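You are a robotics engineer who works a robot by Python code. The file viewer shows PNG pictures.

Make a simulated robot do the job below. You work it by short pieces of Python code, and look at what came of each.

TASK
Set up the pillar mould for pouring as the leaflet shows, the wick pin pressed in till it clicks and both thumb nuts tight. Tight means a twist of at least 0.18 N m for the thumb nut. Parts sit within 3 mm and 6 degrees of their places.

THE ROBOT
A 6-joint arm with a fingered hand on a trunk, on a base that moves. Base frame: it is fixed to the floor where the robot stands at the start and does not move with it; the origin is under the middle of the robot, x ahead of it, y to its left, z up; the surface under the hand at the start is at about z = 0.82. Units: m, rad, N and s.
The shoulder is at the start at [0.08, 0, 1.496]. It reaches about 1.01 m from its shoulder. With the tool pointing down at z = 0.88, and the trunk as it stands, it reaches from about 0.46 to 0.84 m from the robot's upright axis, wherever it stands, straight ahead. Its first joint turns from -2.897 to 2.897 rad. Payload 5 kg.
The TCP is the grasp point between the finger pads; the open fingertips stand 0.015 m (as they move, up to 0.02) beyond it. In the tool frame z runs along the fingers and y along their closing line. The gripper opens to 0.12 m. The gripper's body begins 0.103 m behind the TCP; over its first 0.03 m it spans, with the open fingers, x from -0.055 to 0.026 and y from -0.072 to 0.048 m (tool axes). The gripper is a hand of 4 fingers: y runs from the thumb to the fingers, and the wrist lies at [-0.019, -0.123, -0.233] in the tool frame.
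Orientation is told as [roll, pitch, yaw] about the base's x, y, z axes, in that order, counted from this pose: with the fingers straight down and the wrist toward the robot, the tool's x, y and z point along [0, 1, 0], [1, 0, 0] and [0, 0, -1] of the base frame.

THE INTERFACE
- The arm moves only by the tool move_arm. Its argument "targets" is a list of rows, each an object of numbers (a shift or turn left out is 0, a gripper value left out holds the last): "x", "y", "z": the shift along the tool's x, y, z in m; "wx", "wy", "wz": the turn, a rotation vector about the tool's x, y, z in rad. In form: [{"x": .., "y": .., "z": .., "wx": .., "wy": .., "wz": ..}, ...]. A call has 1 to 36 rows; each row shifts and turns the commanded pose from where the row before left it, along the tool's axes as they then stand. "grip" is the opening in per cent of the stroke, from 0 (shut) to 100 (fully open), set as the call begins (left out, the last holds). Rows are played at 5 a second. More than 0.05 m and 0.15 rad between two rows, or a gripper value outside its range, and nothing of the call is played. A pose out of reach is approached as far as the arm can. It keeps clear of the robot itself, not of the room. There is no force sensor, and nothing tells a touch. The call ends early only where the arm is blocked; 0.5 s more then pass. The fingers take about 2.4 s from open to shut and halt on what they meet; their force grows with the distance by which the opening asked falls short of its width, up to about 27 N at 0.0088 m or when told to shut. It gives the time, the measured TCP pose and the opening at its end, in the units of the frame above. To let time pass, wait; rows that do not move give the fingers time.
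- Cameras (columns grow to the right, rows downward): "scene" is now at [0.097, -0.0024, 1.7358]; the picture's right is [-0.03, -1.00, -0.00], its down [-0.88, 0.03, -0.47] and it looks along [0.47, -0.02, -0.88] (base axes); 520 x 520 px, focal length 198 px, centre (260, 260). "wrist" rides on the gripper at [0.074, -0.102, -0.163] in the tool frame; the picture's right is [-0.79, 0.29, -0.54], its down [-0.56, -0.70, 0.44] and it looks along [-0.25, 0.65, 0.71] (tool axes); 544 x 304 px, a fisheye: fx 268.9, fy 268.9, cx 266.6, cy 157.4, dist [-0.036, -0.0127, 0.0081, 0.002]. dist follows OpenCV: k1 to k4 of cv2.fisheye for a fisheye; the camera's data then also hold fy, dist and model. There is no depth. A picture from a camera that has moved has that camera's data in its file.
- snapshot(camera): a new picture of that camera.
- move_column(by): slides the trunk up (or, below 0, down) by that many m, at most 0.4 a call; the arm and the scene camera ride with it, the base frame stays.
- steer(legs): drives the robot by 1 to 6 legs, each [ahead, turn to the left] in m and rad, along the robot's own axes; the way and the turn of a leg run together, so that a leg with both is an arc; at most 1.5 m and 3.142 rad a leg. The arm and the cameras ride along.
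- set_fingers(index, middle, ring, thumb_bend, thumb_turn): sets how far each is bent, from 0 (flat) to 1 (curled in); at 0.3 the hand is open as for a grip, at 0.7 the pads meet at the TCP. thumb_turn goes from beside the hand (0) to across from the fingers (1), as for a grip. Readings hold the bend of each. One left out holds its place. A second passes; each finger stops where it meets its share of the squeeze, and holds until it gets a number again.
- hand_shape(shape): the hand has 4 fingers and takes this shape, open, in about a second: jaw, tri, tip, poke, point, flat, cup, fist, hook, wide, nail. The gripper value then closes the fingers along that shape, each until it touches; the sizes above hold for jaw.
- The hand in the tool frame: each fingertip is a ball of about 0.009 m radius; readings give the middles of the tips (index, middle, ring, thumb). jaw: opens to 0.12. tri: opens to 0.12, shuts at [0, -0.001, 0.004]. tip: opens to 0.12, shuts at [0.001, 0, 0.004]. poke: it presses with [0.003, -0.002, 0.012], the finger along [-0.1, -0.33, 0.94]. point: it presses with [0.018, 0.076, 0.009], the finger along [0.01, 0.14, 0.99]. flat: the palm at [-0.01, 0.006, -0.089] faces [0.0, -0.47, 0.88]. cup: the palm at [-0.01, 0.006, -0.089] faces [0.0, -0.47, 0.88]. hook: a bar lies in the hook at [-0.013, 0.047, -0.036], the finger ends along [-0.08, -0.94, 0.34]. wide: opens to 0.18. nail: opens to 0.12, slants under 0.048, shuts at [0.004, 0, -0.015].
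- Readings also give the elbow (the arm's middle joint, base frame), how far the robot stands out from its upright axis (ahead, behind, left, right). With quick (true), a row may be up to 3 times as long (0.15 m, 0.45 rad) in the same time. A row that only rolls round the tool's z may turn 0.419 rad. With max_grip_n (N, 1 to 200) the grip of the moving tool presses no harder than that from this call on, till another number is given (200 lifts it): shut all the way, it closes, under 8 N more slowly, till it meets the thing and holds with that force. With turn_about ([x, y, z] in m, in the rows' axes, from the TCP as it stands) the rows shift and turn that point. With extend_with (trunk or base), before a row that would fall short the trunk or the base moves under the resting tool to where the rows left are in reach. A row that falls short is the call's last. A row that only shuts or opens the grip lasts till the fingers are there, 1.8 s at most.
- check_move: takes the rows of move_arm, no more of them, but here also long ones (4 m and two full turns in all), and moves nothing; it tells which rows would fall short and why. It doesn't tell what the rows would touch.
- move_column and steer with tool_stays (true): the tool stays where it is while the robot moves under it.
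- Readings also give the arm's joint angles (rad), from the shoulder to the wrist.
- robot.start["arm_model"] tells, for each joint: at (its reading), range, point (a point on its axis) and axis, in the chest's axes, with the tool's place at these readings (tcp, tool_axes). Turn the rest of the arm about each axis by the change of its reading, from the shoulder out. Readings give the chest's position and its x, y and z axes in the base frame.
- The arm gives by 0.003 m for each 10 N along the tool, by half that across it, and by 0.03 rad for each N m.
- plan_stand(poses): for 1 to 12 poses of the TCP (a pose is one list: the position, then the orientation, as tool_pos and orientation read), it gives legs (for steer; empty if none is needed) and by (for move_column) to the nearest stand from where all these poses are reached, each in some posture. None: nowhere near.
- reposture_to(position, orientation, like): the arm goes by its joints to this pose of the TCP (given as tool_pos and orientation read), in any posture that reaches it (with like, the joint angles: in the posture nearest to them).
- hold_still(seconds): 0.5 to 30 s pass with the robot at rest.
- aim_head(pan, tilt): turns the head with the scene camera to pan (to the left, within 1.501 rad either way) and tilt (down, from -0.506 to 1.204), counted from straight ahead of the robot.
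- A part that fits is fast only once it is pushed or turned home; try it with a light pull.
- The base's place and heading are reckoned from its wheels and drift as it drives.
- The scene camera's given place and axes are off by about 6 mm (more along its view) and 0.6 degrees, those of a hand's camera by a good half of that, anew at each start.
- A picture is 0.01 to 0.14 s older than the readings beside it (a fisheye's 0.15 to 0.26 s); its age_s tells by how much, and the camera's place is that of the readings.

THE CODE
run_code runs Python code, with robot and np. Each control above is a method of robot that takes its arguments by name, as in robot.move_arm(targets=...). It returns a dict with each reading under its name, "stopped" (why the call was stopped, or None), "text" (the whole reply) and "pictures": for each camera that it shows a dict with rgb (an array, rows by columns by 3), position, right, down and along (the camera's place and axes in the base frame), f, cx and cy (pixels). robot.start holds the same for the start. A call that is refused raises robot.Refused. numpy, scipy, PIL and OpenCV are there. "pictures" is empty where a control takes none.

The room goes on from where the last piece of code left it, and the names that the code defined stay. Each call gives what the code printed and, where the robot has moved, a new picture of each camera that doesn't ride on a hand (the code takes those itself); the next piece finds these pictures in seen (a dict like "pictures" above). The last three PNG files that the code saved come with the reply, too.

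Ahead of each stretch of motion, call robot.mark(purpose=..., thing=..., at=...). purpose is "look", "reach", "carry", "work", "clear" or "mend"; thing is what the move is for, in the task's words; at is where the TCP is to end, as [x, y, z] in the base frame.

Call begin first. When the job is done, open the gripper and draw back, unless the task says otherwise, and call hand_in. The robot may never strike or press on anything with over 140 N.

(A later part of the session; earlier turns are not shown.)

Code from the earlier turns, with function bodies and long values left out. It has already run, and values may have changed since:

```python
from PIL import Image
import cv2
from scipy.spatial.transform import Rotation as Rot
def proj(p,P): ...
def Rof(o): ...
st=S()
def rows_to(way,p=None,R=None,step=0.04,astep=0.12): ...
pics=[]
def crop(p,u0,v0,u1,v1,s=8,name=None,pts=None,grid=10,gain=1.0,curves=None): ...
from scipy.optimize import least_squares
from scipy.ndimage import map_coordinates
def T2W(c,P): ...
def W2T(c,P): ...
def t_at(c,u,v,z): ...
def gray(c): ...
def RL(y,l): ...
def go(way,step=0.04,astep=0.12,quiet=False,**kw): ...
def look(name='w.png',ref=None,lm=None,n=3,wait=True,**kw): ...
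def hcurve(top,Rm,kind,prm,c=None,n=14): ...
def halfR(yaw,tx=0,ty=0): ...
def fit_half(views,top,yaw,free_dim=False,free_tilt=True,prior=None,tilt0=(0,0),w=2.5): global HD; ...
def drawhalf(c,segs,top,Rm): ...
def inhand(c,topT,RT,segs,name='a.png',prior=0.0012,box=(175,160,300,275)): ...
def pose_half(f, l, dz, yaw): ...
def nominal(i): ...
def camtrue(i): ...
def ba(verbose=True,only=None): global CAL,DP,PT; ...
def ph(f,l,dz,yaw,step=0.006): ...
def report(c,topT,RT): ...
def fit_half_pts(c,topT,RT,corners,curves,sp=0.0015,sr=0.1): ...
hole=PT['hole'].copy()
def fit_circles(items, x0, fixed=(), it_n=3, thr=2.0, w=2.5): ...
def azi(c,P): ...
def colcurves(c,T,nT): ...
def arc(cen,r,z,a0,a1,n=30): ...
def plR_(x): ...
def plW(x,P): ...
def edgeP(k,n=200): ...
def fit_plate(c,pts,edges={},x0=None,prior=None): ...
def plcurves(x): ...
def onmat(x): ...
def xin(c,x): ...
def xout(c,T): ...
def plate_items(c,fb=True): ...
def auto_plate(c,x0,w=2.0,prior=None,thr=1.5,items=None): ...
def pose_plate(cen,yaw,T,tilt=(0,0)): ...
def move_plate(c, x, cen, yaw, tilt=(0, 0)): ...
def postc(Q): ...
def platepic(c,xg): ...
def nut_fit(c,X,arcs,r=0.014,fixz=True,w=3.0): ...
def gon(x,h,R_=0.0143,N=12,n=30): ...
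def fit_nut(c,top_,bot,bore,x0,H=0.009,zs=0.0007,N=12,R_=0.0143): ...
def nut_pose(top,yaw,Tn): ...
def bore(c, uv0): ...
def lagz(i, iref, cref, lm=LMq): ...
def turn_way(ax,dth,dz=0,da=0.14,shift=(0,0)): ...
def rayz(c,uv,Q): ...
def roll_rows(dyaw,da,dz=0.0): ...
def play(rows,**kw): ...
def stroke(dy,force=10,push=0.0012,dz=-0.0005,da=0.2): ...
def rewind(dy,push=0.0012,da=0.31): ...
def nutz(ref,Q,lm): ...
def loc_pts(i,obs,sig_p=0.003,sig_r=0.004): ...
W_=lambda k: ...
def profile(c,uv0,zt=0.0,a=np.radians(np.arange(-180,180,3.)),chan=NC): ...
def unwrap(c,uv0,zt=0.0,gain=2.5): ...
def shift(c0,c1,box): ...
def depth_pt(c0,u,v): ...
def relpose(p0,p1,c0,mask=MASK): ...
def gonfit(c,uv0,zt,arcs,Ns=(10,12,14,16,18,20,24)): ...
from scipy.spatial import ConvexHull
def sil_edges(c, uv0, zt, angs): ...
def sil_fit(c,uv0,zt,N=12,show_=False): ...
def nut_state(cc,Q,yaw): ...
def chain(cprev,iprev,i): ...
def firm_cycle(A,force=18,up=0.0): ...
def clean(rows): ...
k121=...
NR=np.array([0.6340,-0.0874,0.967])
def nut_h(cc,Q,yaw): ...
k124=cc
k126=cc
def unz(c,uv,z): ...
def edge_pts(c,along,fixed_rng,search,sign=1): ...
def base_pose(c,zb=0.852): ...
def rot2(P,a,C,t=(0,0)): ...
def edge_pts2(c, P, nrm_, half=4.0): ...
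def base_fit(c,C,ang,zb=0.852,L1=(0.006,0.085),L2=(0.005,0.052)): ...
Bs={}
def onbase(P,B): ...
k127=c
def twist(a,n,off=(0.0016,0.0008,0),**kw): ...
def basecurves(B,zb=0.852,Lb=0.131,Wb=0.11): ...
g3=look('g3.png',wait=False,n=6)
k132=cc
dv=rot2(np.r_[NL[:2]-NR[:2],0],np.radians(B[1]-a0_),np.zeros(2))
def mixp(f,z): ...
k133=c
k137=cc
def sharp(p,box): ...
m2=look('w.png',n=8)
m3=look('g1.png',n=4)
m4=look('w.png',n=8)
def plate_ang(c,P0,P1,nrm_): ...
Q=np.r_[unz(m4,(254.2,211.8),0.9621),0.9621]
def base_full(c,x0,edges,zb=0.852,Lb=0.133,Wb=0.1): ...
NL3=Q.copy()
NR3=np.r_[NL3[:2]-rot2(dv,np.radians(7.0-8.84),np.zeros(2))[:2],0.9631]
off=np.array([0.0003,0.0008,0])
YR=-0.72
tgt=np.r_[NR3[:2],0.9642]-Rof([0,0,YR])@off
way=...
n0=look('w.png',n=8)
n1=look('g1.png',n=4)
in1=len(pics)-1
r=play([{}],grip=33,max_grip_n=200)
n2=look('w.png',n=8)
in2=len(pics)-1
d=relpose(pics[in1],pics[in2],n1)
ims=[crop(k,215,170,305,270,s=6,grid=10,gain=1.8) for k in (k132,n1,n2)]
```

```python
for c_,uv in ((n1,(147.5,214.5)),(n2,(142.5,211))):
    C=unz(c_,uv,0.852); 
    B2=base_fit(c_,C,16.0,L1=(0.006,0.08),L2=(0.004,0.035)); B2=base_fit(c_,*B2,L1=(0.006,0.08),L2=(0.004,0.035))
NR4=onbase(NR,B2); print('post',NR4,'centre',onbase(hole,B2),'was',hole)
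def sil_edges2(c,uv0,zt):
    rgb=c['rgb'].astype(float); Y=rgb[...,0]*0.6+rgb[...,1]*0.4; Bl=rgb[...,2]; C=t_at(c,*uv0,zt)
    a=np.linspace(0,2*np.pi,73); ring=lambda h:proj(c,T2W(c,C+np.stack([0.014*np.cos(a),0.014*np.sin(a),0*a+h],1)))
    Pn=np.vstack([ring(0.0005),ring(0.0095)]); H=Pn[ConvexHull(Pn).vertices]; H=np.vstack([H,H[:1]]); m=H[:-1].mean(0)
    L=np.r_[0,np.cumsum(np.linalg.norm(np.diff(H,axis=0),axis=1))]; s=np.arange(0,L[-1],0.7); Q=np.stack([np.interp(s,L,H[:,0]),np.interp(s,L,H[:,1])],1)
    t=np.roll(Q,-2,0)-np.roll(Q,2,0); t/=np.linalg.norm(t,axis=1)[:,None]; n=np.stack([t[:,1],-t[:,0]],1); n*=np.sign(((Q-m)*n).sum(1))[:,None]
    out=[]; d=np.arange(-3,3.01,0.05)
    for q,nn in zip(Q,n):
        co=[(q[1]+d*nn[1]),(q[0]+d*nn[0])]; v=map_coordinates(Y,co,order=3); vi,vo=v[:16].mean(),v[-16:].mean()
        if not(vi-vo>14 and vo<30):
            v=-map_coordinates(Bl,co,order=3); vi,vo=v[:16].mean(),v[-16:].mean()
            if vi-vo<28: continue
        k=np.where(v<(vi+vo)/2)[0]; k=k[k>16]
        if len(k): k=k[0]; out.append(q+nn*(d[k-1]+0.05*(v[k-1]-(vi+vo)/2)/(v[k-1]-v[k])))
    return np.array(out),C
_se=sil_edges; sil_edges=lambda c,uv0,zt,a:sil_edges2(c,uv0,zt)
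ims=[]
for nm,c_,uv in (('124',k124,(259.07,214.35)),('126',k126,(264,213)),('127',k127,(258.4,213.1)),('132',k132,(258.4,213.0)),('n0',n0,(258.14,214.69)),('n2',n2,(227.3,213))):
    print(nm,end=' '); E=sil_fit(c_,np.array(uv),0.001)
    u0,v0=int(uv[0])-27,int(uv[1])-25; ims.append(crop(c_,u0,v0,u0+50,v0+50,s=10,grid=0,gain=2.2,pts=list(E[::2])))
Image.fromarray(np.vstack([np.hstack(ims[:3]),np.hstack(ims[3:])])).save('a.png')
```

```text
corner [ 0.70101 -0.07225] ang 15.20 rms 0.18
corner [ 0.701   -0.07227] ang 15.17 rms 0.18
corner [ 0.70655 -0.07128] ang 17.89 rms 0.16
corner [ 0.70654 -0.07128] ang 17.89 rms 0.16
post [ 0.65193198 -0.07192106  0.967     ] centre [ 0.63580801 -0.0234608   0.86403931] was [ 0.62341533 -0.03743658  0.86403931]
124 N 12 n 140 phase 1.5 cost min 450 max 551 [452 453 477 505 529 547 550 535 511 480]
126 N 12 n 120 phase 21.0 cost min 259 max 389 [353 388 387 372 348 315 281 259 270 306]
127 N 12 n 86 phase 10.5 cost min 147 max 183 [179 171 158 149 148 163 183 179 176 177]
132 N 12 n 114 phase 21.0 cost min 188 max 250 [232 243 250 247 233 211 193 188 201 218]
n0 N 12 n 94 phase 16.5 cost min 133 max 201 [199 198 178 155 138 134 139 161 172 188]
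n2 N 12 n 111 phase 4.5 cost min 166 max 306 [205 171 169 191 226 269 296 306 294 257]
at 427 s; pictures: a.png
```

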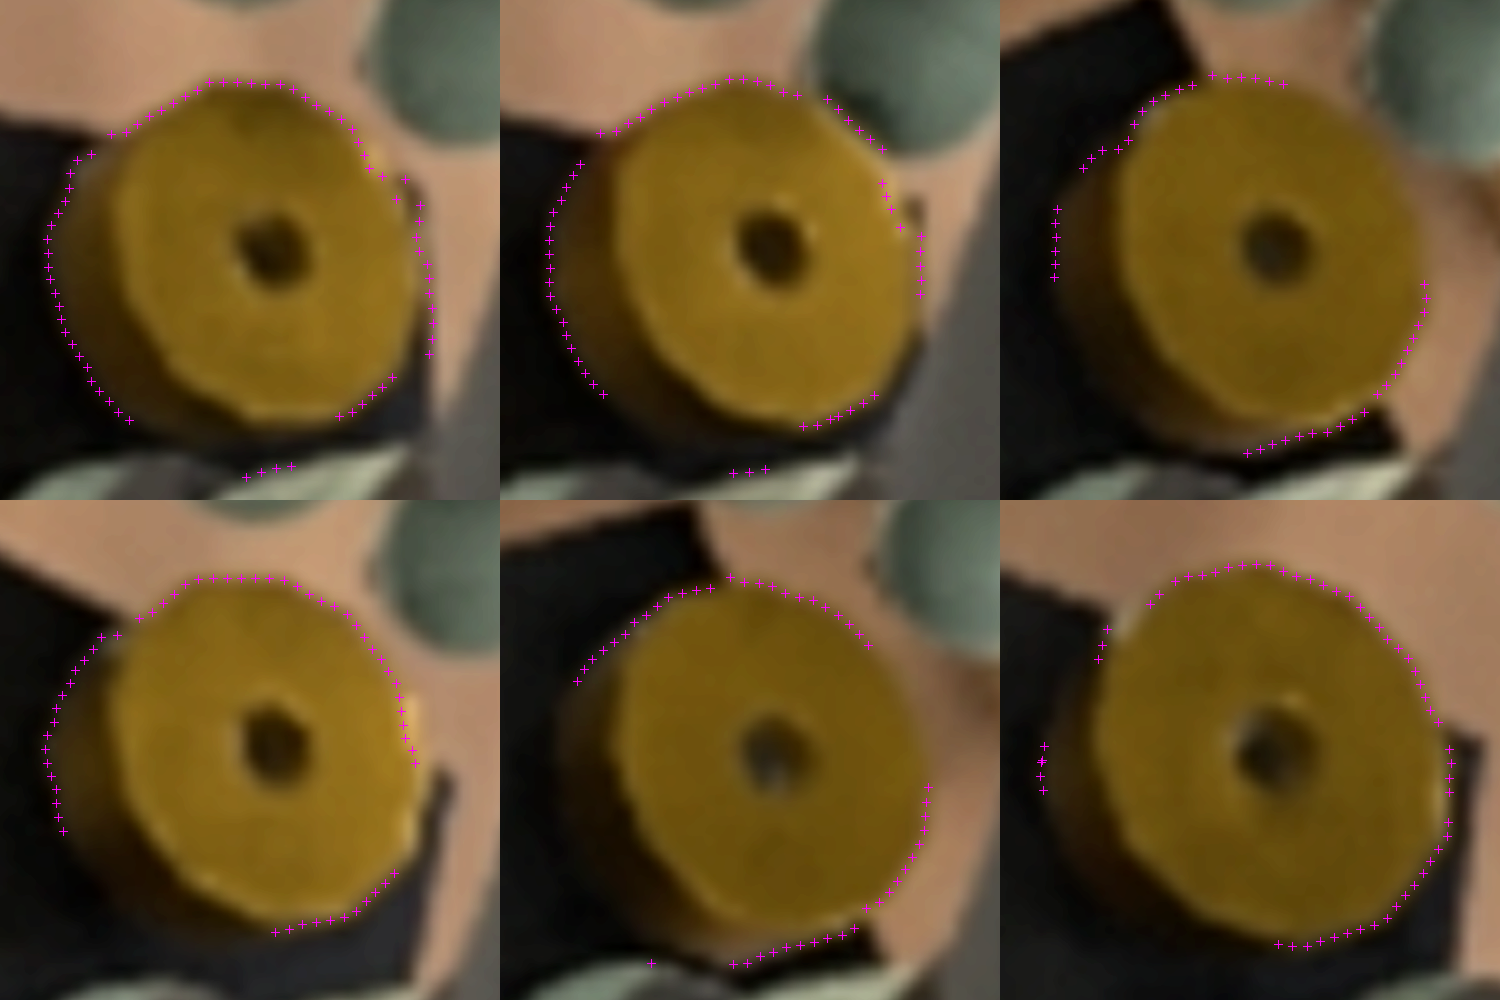

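```python
sil_edges=_se
def top_phase(c,uv0,zt=0.0015,z=None,plot=None):
    rgb=c['rgb'].astype(float); Y=(rgb[...,0]+rgb[...,1])/2-rgb[...,2]; Lm=rgb.mean(2)
    Cw=T2W(c,t_at(c,*uv0,zt)) if z is None else np.r_[unz(c,uv0,z),z]
    th=np.radians(np.arange(0,360,2.0)); rr=np.arange(0.0108,0.0165,0.00005); out=[]
    for a in th:
        q=proj(c,Cw+np.stack([rr*np.cos(a),rr*np.sin(a),0*rr],1)); v=map_coordinates(Y,[q[:,1],q[:,0]],order=3)
        g=-np.gradient(cv2.GaussianBlur(v[None],(0,0),4)[0]); k=g[15:-15].argmax()+15; w=np.clip(g-0.5*g[k],0,None); w[np.abs(np.arange(len(g))-k)>25]=0
        out.append(((w@rr)/w.sum(),g[k]))
    r,wt=np.array(out).T; r=r*1e3
    from scipy.ndimage import gaussian_filter1d
    hp=r-gaussian_filter1d(r,5,mode='wrap'); hp=np.clip(hp,-0.35,0.35); z_=(wt*hp*np.exp(1j*12*th)).sum()/wt.sum()
    parts=[(wt*hp*np.exp(1j*12*th))[k*45:(k+1)*45].sum()/wt[k*45:(k+1)*45].sum() for k in range(4)]
    ph=np.degrees(np.angle(z_))/12%30
    print('phase %.1f amp %.3f'%(ph,2*abs(z_)),'quarters',[(round(np.degrees(np.angle(p))/12%30,1),round(2*abs(p),2)) for p in parts]); return ph
for nm,c_,uv,ba in (('124',k124,(259.07,214.35),11.09),('126',k126,(264,213),9.28),('127',k127,(258.4,213.1),9.2),('132',k132,(258.4,213.0),8.84),('n0',n0,(258.14,214.69),7.0),('n2',n2,(227.3,213),17.89)):
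    print(nm,end=' '); ph=top_phase(c_,uv); print('    rel %.1f'%((ph-ba)%30))
print('left nut')
for nm,c_,uv,ba,z in (('127',k127,(131.5,275.5),9.2,0.962),('133',k133,(257.7,212.8),8.8,None),('137',k137,(258.4,212.5),8.8,None),('m2',m2,(258.3,213.5),9.2,None),('m4',m4,(254.3,211.7),7.0,None),('n0',n0,(123,260),7.0,0.962)):
    print(nm,end=' '); ph=top_phase(c_,uv,z=z); print('    rel %.1f'%((ph-ba)%30))
```

```text
124 phase 1.6 amp 0.089 quarters [(np.float64(2.5), np.float64(0.12)), (np.float64(4.3), np.float64(0.1)), (np.float64(29.6), np.float64(0.17)), (np.float64(22.6), np.float64(0.09))]
    rel 20.5
126 phase 20.6 amp 0.116 quarters [(np.float64(22.5), np.float64(0.12)), (np.float64(22.0), np.float64(0.09)), (np.float64(20.3), np.float64(0.15)), (np.float64(17.5), np.float64(0.19))]
    rel 11.3
127 phase 15.2 amp 0.036 quarters [(np.float64(12.2), np.float64(0.04)), (np.float64(24.4), np.float64(0.05)), (np.float64(14.7), np.float64(0.11)), (np.float64(13.2), np.float64(0.06))]
    rel 6.0
132 phase 20.1 amp 0.122 quarters [(np.float64(19.4), np.float64(0.09)), (np.float64(19.4), np.float64(0.14)), (np.float64(20.2), np.float64(0.14)), (np.float64(22.6), np.float64(0.12))]
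    rel 11.2
n0 phase 17.6 amp 0.090 quarters [(np.float64(18.1), np.float64(0.1)), (np.float64(20.0), np.float64(0.06)), (np.float64(16.1), np.float64(0.14)), (np.float64(16.1), np.float64(0.08))]
    rel 10.6
n2 phase 4.1 amp 0.109 quarters [(np.float64(5.2), np.float64(0.16)), (np.float64(3.2), np.float64(0.1)), (np.float64(2.8), np.float64(0.08)), (np.float64(4.3), np.float64(0.1))]
    rel 16.2
left nut
127 phase 10.9 amp 0.127 quarters [(np.float64(10.0), np.float64(0.12)), (np.float64(10.6), np.float64(0.14)), (np.float64(10.5), np.float64(0.11)), (np.float64(12.5), np.float64(0.13))]
    rel 1.7
133 phase 10.9 amp 0.110 quarters [(np.float64(11.0), np.float64(0.26)), (np.float64(4.9), np.float64(0.11)), (np.float64(10.6), np.float64(0.13)), (np.float64(14.4), np.float64(0.11))]
    rel 2.1
137 phase 12.9 amp 0.089 quarters [(np.float64(14.6), np.float64(0.03)), (np.float64(9.5), np.float64(0.13)), (np.float64(14.3), np.float64(0.13)), (np.float64(13.0), np.float64(0.11))]
    rel 4.1
m2 phase 12.3 amp 0.098 quarters [(np.float64(14.2), np.float64(0.09)), (np.float64(10.5), np.float64(0.12)), (np.float64(12.1), np.float64(0.14)), (np.float64(12.7), np.float64(0.05))]
    rel 3.1
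m4 phase 10.3 amp 0.093 quarters [(np.float64(11.8), np.float64(0.14)), (np.float64(10.5), np.float64(0.07)), (np.float64(11.3), np.float64(0.13)), (np.float64(7.0), np.float64(0.08))]
    rel 3.3
n0 phase 11.3 amp 0.126 quarters [(np.float64(10.7), np.float64(0.12)), (np.float64(10.0), np.float64(0.14)), (np.float64(11.7), np.float64(0.13)), (np.float64(13.1), np.float64(0.13))]
    rel 4.3
at 427 s; pictures: none, as the robot has not moved
```

```python
NR5=np.r_[unz(n2,(227.3,213),0.9631),0.9631]; print(NR5,W2T(n2,NR5))
NR5[:2]=(NR5[:2]+NR4[:2])/2
off=np.array([-0.0004,0.0008,0]); YR=-0.85
tgt=np.r_[NR5[:2],0.9642]-Rof([0,0,YR])@off; p0=st.p.copy()
way=[(p0+(tgt-p0)*[0.3,0.55,0],Rof([0,0,-1.23])),(tgt,Rof([0,0,YR]))]
# clearance of the open fingertips to the nut along the way
rows,_,_=rows_to(way,step=0.008,astep=0.14); p,R=st.p.copy(),st.R.copy()
for w in rows:
    p=p+R@np.array([w[k] for k in 'xyz']); R=R@Rot.from_rotvec([w[k] for k in ('wx','wy','wz')]).as_matrix()
    print([round((np.linalg.norm((p+R@np.array(t))[:2]-NR5[:2])-0.023)*1e3,1) for t in ([0.011,0.029,0],[-0.0115,0.029,0],[0,-0.03,0])])
robot.mark(purpose='mend',thing='thumb nut',at=[float(v) for v in np.round(tgt,4)])
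r=go(way,step=0.008,astep=0.14,grip=33)
o0=look('w.png',n=8); io0=len(pics)-1
nut_h(o0,NR5,YR)
crop(o0,190,160,330,290,s=7,name='b.png',grid=0,gain=1.5)
```

```text
[ 0.65247655 -0.0715092   0.9631    ] [ 0.02317153 -0.0132518   0.0011    ]
[np.float64(13.5), np.float64(24.6), np.float64(8.3)]
[np.float64(7.1), np.float64(17.8), np.float64(10.8)]
[np.float64(4.7), np.float64(12.6), np.float64(10.2)]
[np.float64(4.8), np.float64(8.9), np.float64(9.2)]
[np.float64(7.4), np.float64(7.3), np.float64(7.8)]
t 428.7 pos [0.6526, -0.0713, 0.9643] ori [-0.006, 0.0, -0.845] w 0.0396 stop None 
  q [-0.017, 0.436, 0.0, 1.524, -0.48, -1.515, 0.778] bend [0.57, 0.57, 0.95, 0.57, 1.0] chest [-0.0578, -0.0001, 1.4566]
  err mm [ 0.6 -0.4  0.1] ang [-0.004  0.004  0.005]
pic 146
[ 0.652  -0.0722  0.9631  0.0139] rms 0.42 48
   uv [260.59 213.76] z 0.9637 off 0.0003 in tool [-0.4  0.8  0.5]
at 429 s; pictures: scene, w.png, b.png
```

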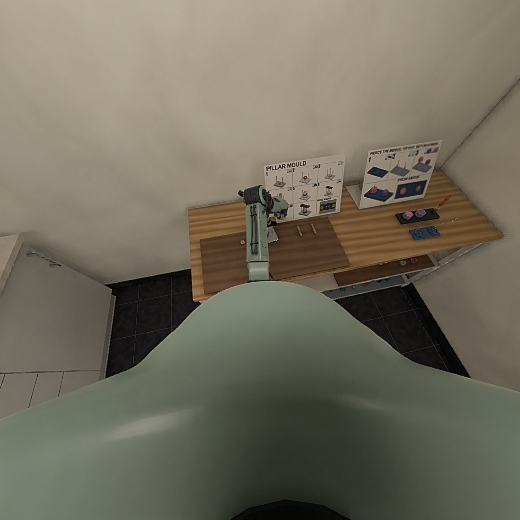

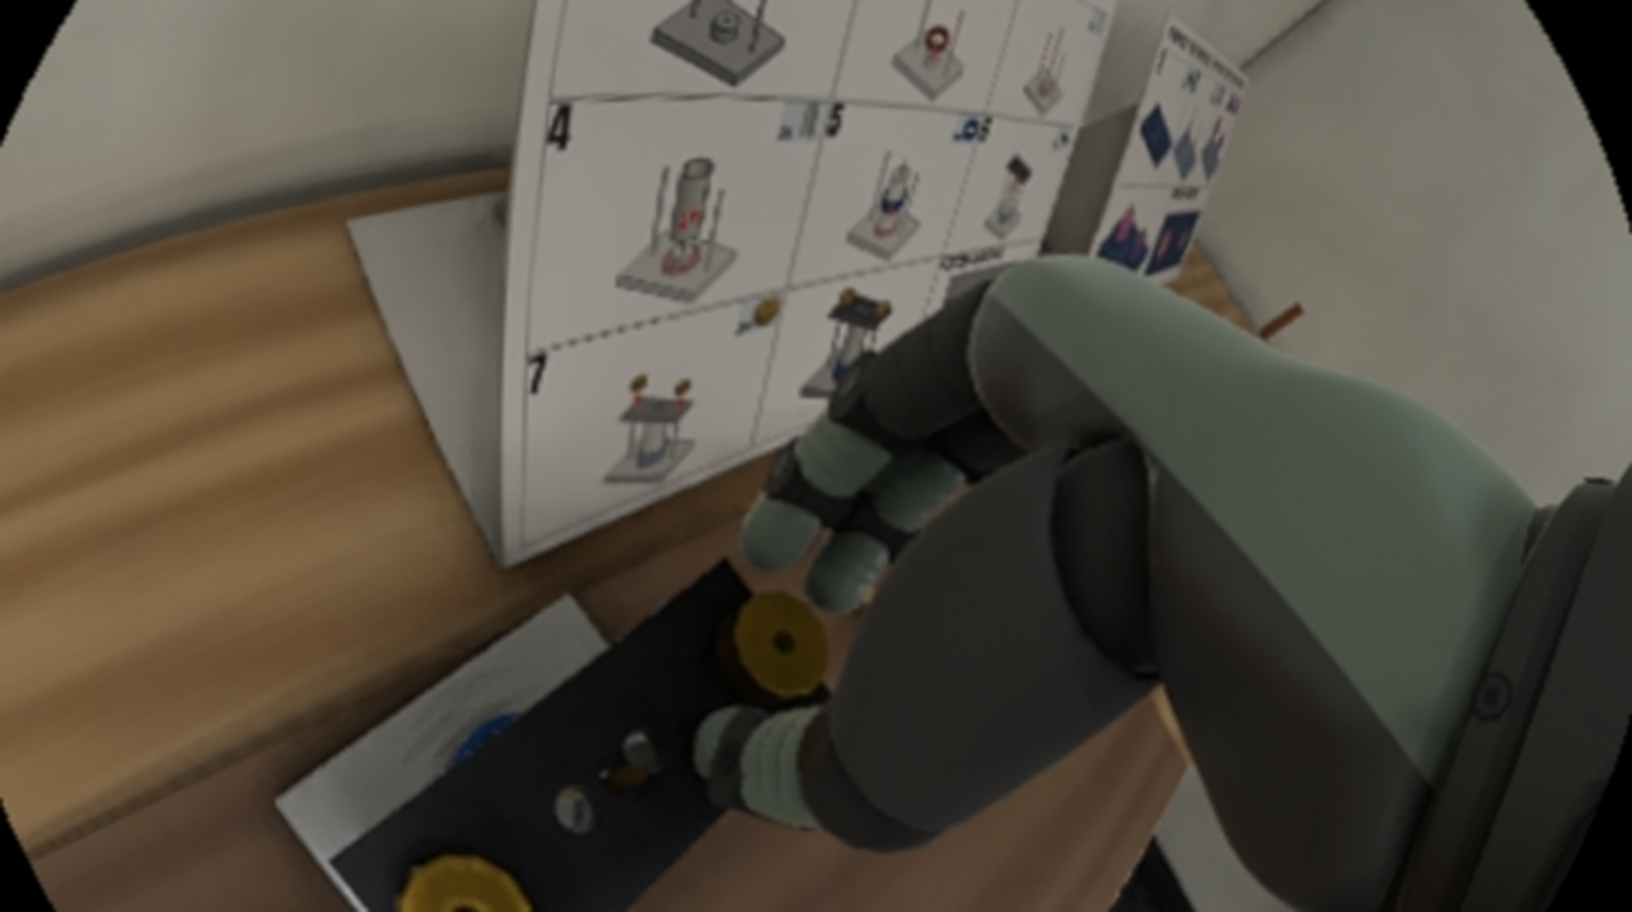

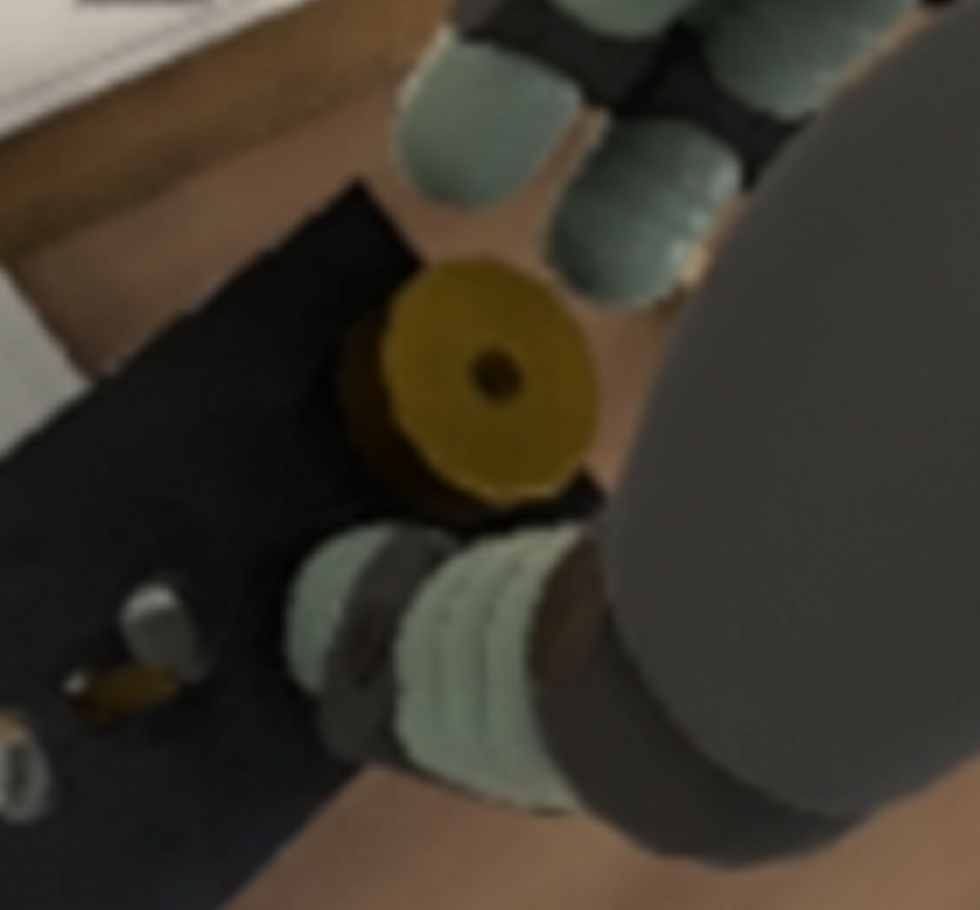

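```python
print('o0',end=' '); ph=top_phase(o0,(260.59,213.76)); print('rel %.1f'%((ph-17.89)%30))
robot.mark(purpose='work',thing='thumb nut',at=[float(v) for v in np.round(st.p,4)])
r=play([{}],grip=0,max_grip_n=16); print(r['fingertips'])
o1=look('g0.png',wait=False,n=3)
twist(0.55,5,off=(-0.0004,0.0008,0))
o2=look('g1.png',wait=False,n=4)
try: print('thumb',shift(o1,o2,(240,224,270,248)))
except Exception as e: print(e)
ims=[crop(k,215,170,305,270,s=6,grid=10,gain=1.8) for k in (o1,o2,g3)]
Image.fromarray(np.hstack(ims)).save('a.png')
```

```text
o0 phase 4.1 amp 0.091 quarters [(np.float64(5.2), np.float64(0.11)), (np.float64(4.2), np.float64(0.1)), (np.float64(8.5), np.float64(0.08)), (np.float64(29.3), np.float64(0.19))]
rel 16.2
t 430.9 err mm [ 0.5 -0.4  0.1] ori [-0.002, -0.002, -0.85] cmd yaw -0.850 w 0.0187
[[0.0112, 0.0154, 0.0052], [-0.0117, 0.0188, 0.0045], [-0.0332, -0.0079, -0.0661], [0.0001, -0.0209, 0.0031]]
pic 147
t 432.4 stopped None err mm [ 0.5  0.1 -0.2] ori [-0.002, 0.003, -1.393] cmd yaw -1.400 w 0.0148 [[0.0109, 0.0135, 0.0038], [-0.0113, 0.0154, 0.0036], [-0.0325, -0.0053, -0.0785], [-0.002, -0.0161, 0.0029]]
pic 148
thumb [ 3.84 -5.08  0.95]
at 432 s; pictures: scene, g0.png, g1.png, a.png
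```

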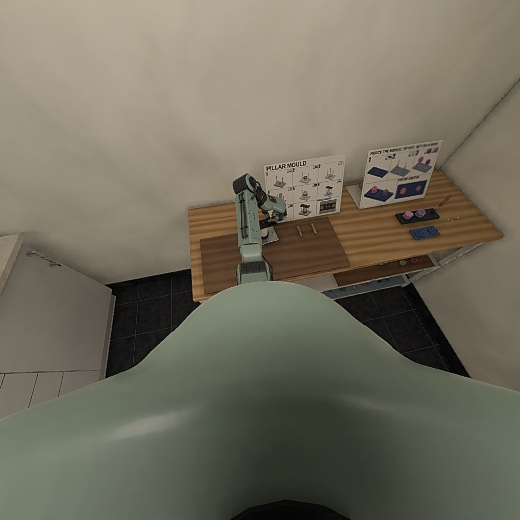

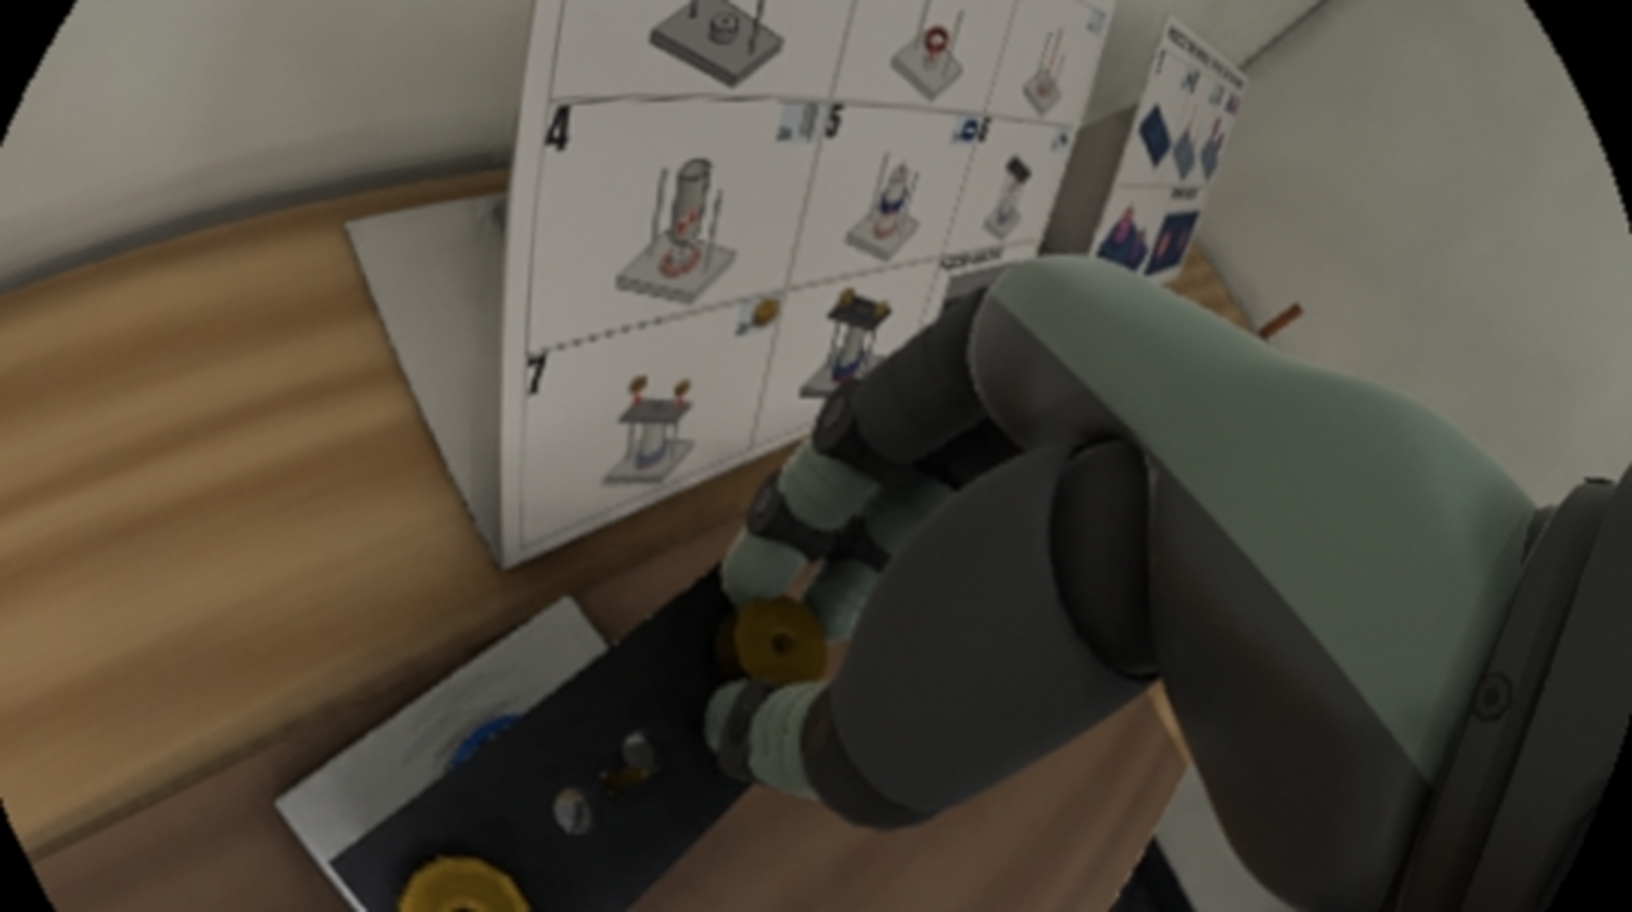

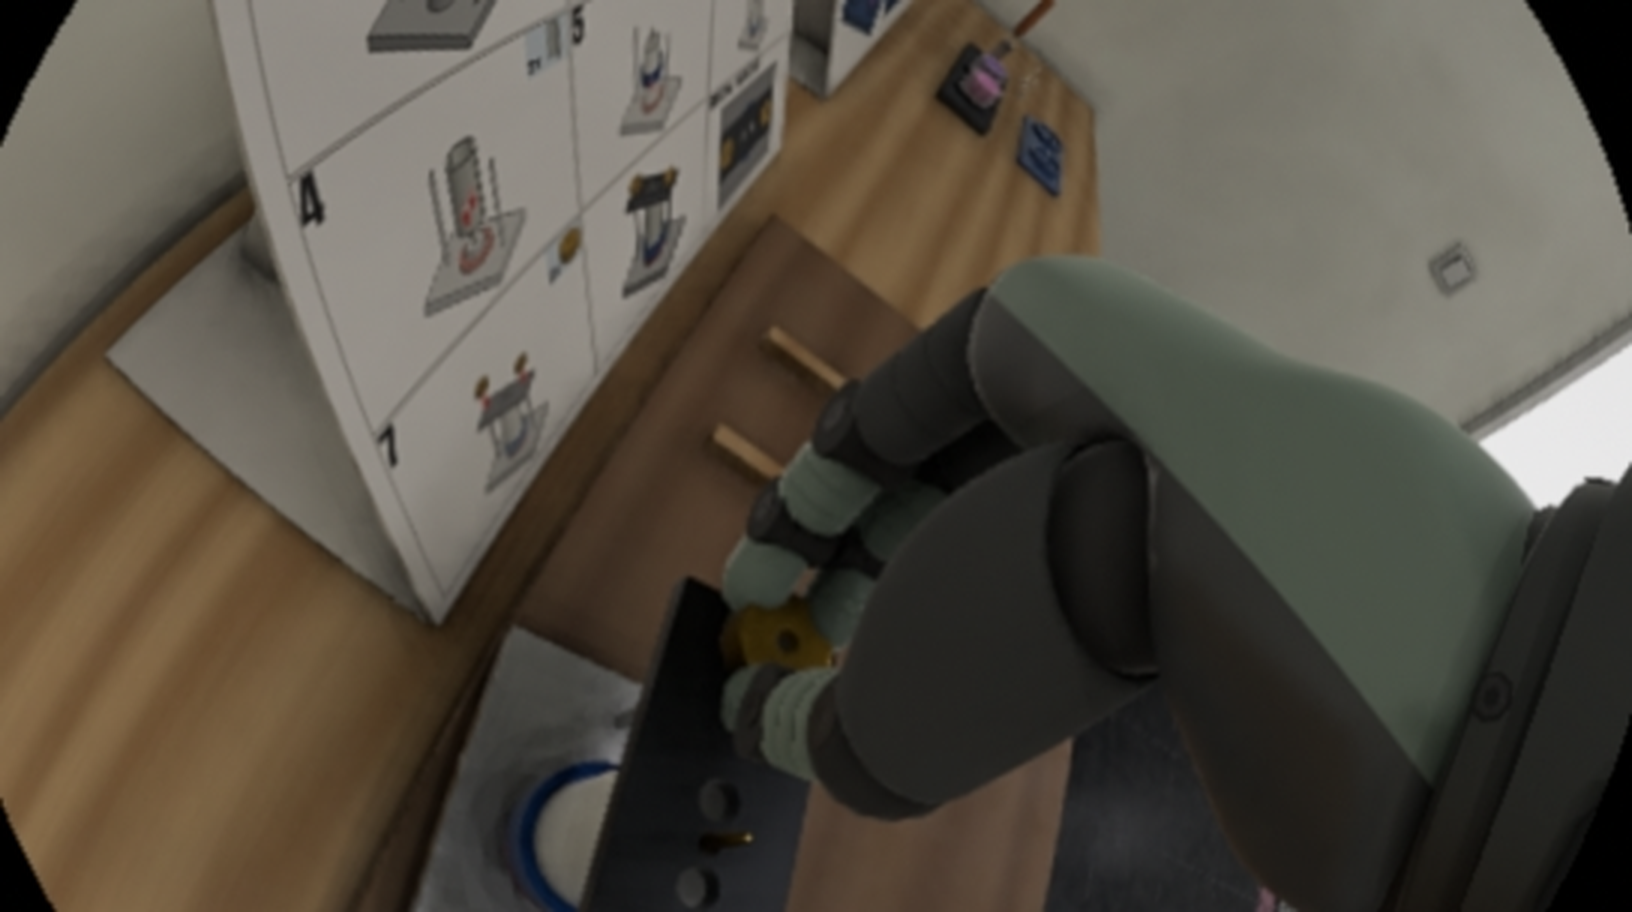

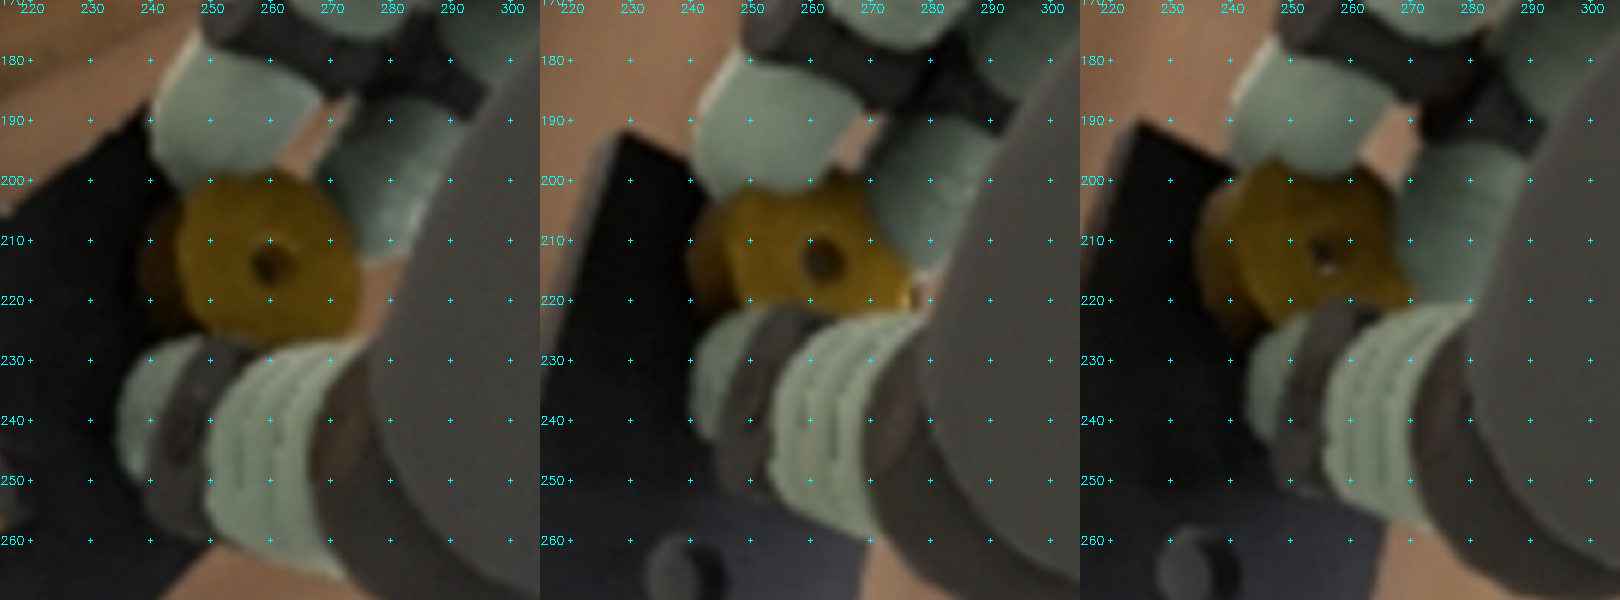

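```python
twist(0.24,2,off=(-0.0004,0.0008,0))
o3=look('g1.png',wait=False,n=4)
r=play([{}],grip=33,max_grip_n=200)
o4=look('w.png',n=8); io4=len(pics)-1
ims=[crop(k,215,170,305,270,s=6,grid=10,gain=1.8) for k in (o2,o3,o4)]
Image.fromarray(np.hstack(ims)).save('a.png')
```

```text
t 433.2 stopped None err mm [-0.6 -0.4 -0.4] ori [-0.005, 0.002, -1.635] cmd yaw -1.640 w 0.0147 [[0.0125, 0.0126, 0.0038], [-0.0122, 0.014, 0.0031], [-0.0325, -0.0053, -0.0785], [-0.0035, -0.0156, 0.0031]]
pic 149
t 434.9 err mm [ 1.1  0.  -0.9] ori [-0.005, 0.004, -1.637] cmd yaw -1.640 w 0.0395
pic 150
at 435 s; pictures: scene, g1.png, w.png, a.png
```

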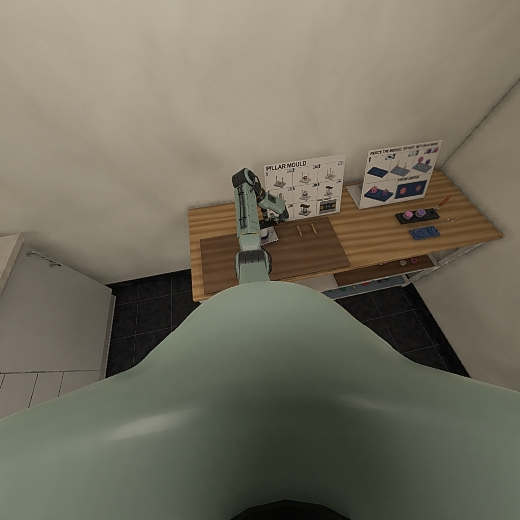

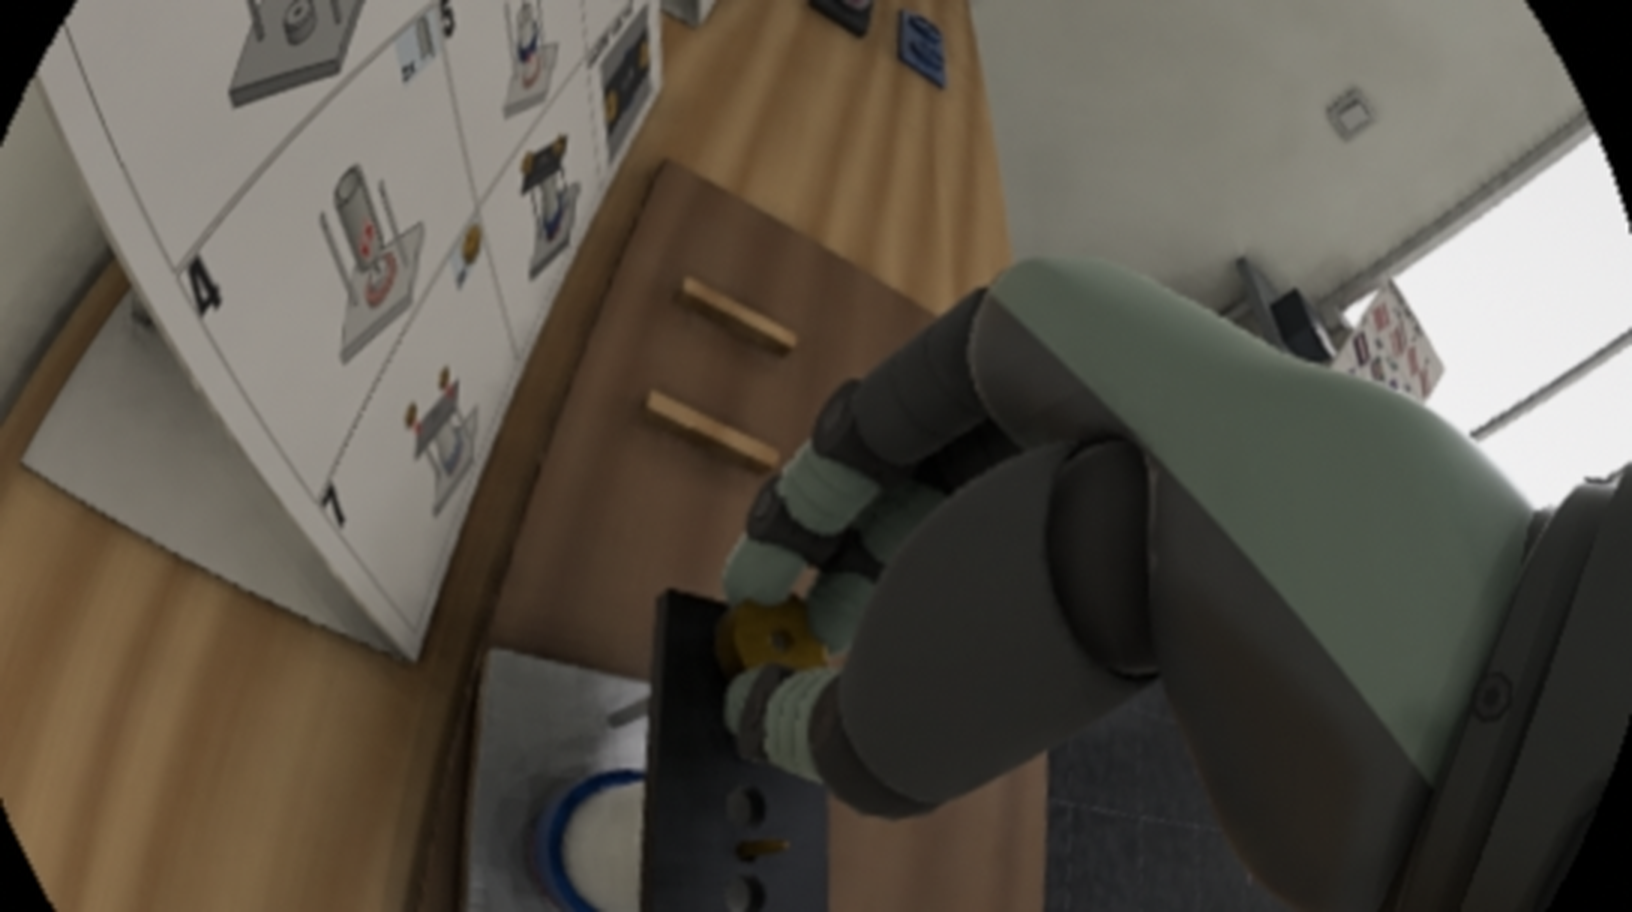

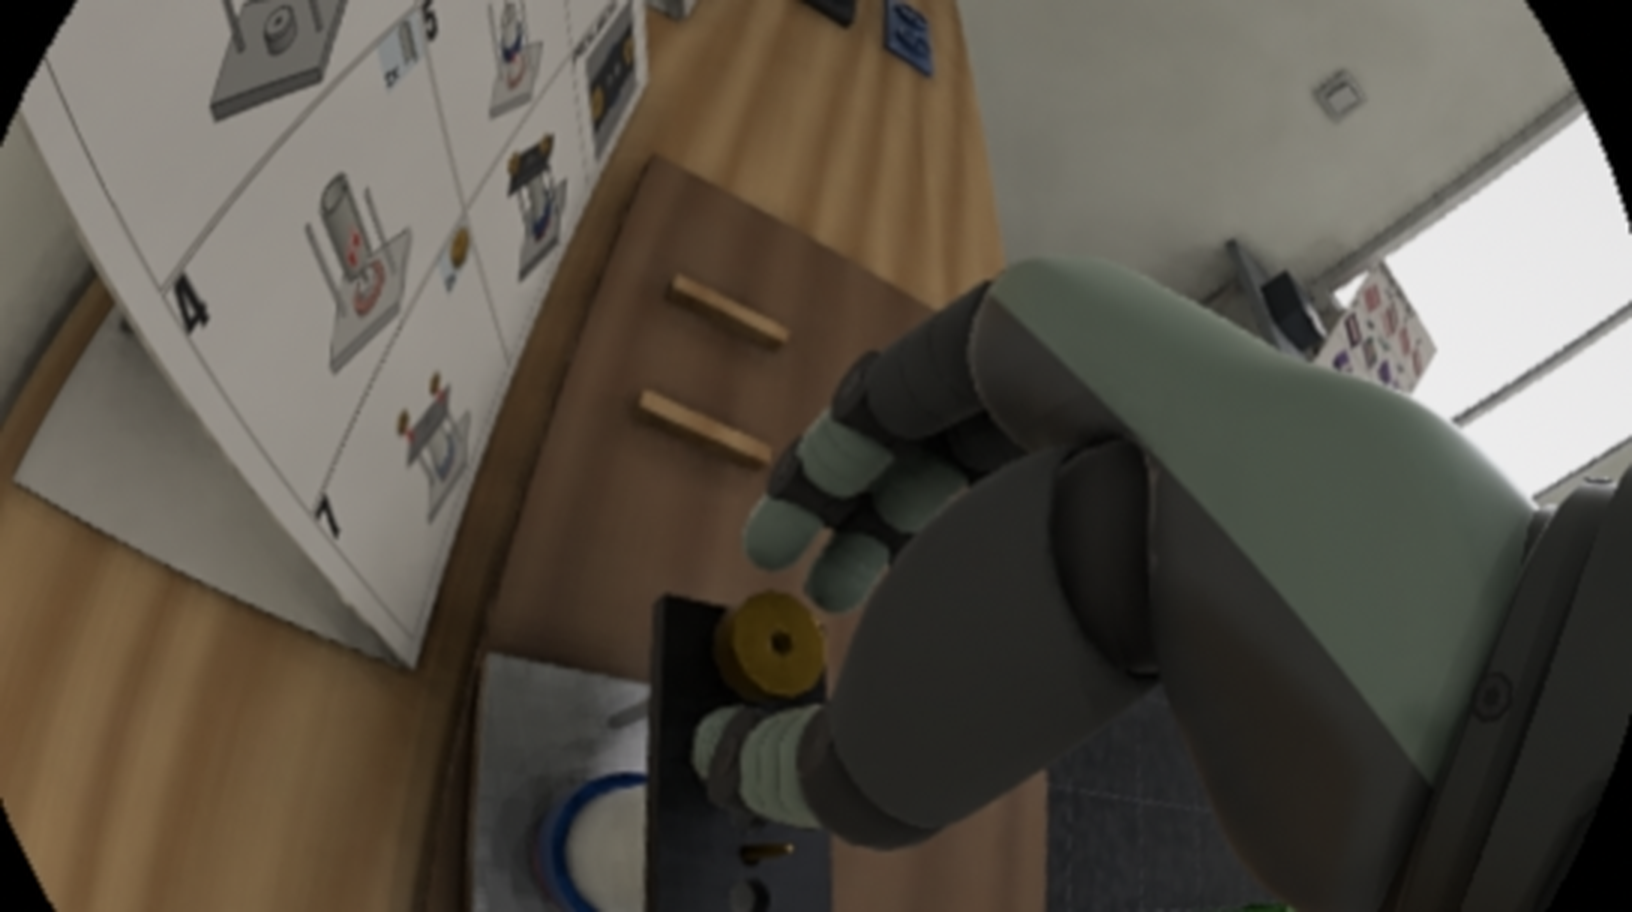

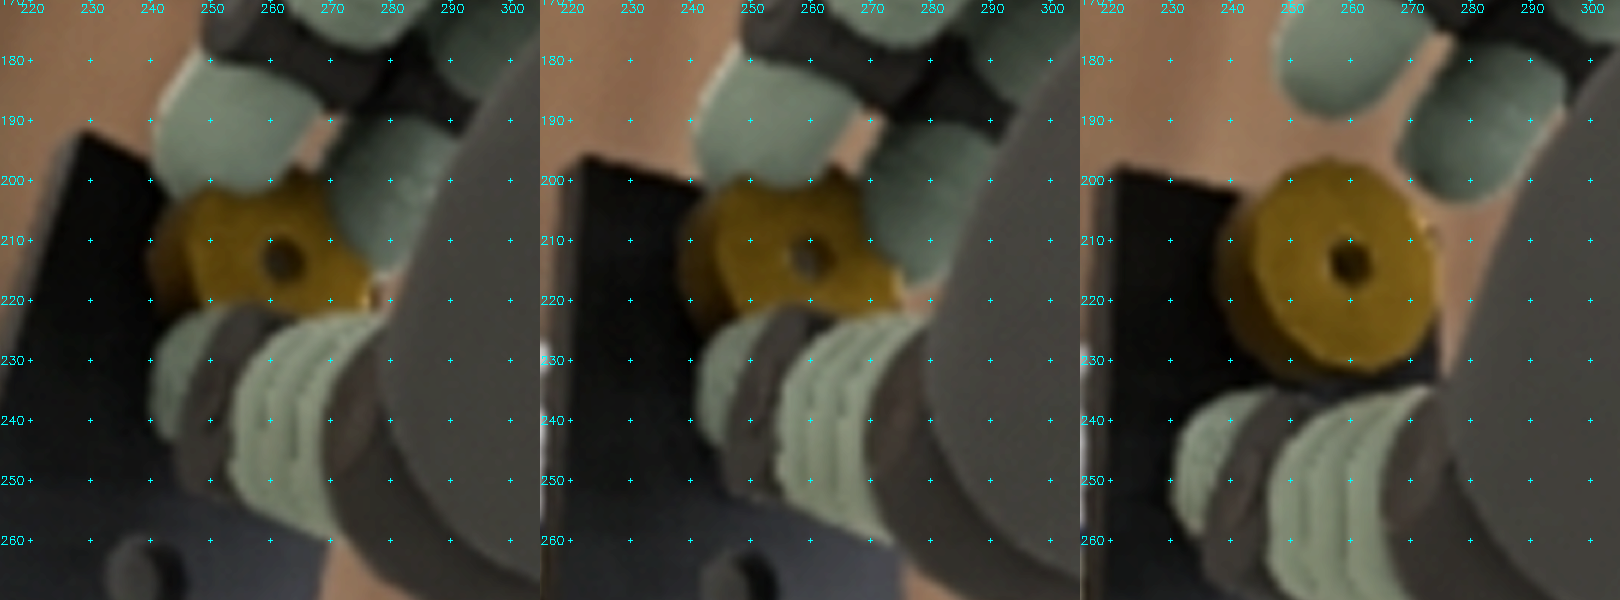

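```python
C=unz(o4,(162,217.5),0.852); B3=base_fit(o4,C,18.0,L1=(0.006,0.08),L2=(0.004,0.045)); B3=base_fit(o4,*B3,L1=(0.006,0.08),L2=(0.004,0.045))
nut_h(o4,onbase(NR,B3),-1.64)
ph=top_phase(o4,(259.9,213.6)); print('rel %.1f'%((ph-B3[1])%30))
# left nut in o0 for comparison is cut off; plate tilt check from the plate's corners
for nm,c_,B_ in (('121',k121,Bs['121']),('126',k126,Bs['126']),('o4',o4,B3)):
    print(nm,'nut uv - plate corner uv')
ims=[crop(k,150,185,290,304,s=6,grid=10,gain=1.8) for k in (k124,o4)]
Image.fromarray(np.hstack(ims)).save('a.png')
```

```text
corner [ 0.70842 -0.07121] ang 18.11 rms 0.43
corner [ 0.70841 -0.07121] ang 18.13 rms 0.41
[ 0.6541 -0.0693  0.967   0.0135] rms 0.40 45
   uv [259.9  213.82] z 0.9639 off 0.0015 in tool [1.2 1.1 0.3]
phase 1.2 amp 0.114 quarters [(np.float64(1.4), np.float64(0.14)), (np.float64(1.6), np.float64(0.1)), (np.float64(29.9), np.float64(0.12)), (np.float64(1.1), np.float64(0.1))]
rel 13.0
121 nut uv - plate corner uv
126 nut uv - plate corner uv
o4 nut uv - plate corner uv
at 435 s; pictures: a.png
```

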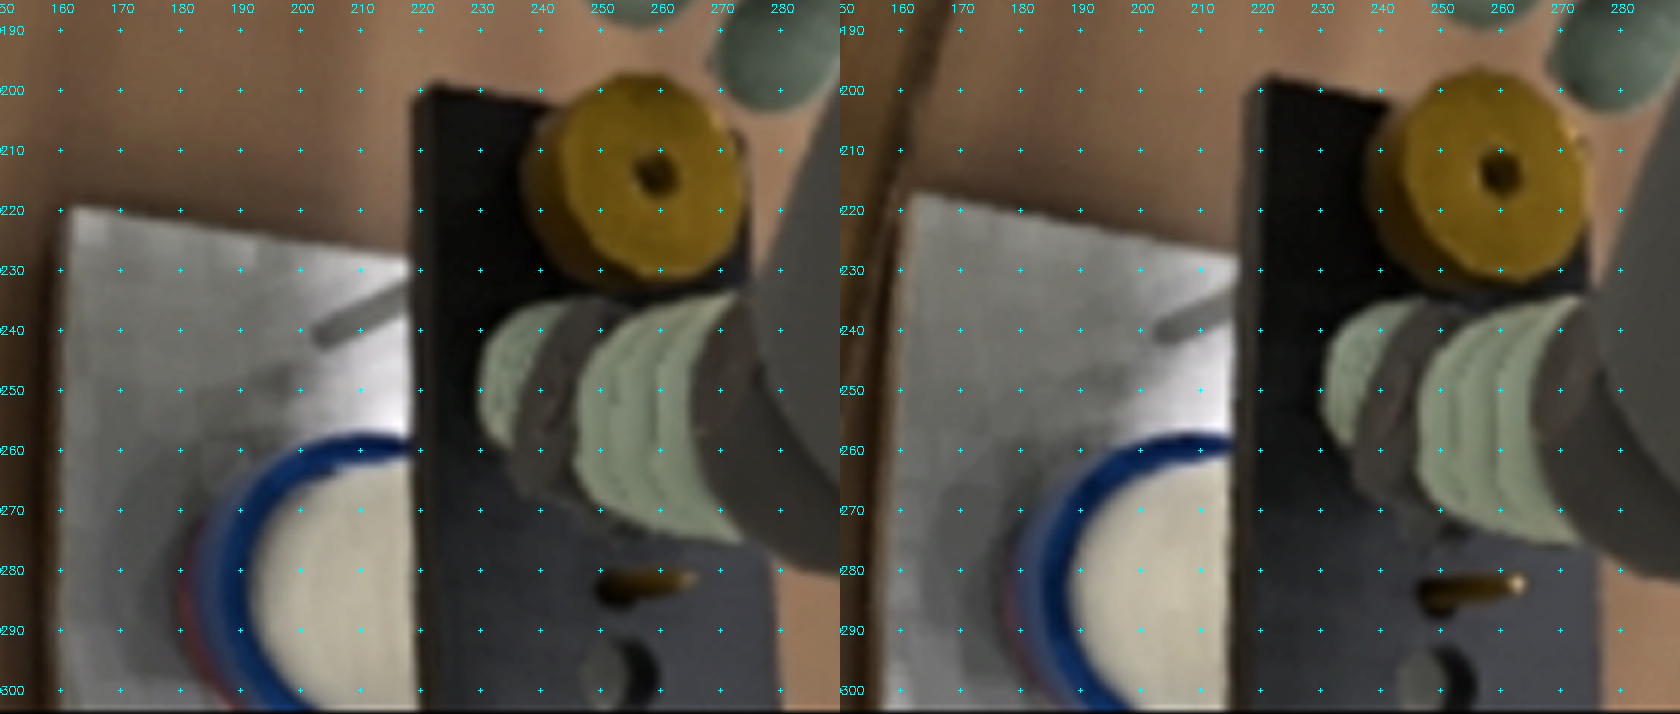

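```python
off=np.array([-0.0008,0.0008,0]); axis=st.p+st.R@np.array([0.0002,0.0009,0]); YR=-1.04
tgt=axis-Rof([0,0,YR])@off; d=st.R.T@(tgt-st.p)
robot.mark(purpose='work',thing='thumb nut',at=[float(v) for v in np.round(tgt,4)])
r=play([dict(x=float(d[0]),y=float(d[1]),wz=-0.12)]+roll_rows(0.48,0.25),grip=33)
r=play([{}],grip=0,max_grip_n=23); print(r['fingertips'])
twist(0.39,3,off=tuple(off))
s1=look('g1.png',wait=False,n=4)
ims=[crop(k,215,170,305,270,s=6,grid=10,gain=1.8) for k in (o3,s1)]
Image.fromarray(np.hstack(ims)).save('a.png')
```

```text
t 436.4 err mm [ 0.9 -0.  -0.6] ori [-0.003, 0.002, -1.038] cmd yaw -1.040 w 0.0399
t 438.3 err mm [ 1.   1.3 -0.2] ori [-0.003, 0.002, -1.038] cmd yaw -1.040 w 0.0173
[[0.0104, 0.0154, 0.0047], [-0.0103, 0.0145, 0.0036], [-0.0336, -0.0087, -0.0721], [0.0011, -0.0179, 0.0027]]
t 439.4 stopped None err mm [-0.5  0.8 -1.4] ori [-0.004, -0.005, -1.429] cmd yaw -1.430 w 0.0167 [[0.0106, 0.013, 0.0024], [-0.0116, 0.0124, 0.0033], [-0.0328, -0.0048, -0.0781], [-0.0022, -0.0162, 0.0019]]
pic 151
at 439 s; pictures: scene, g1.png, a.png
```

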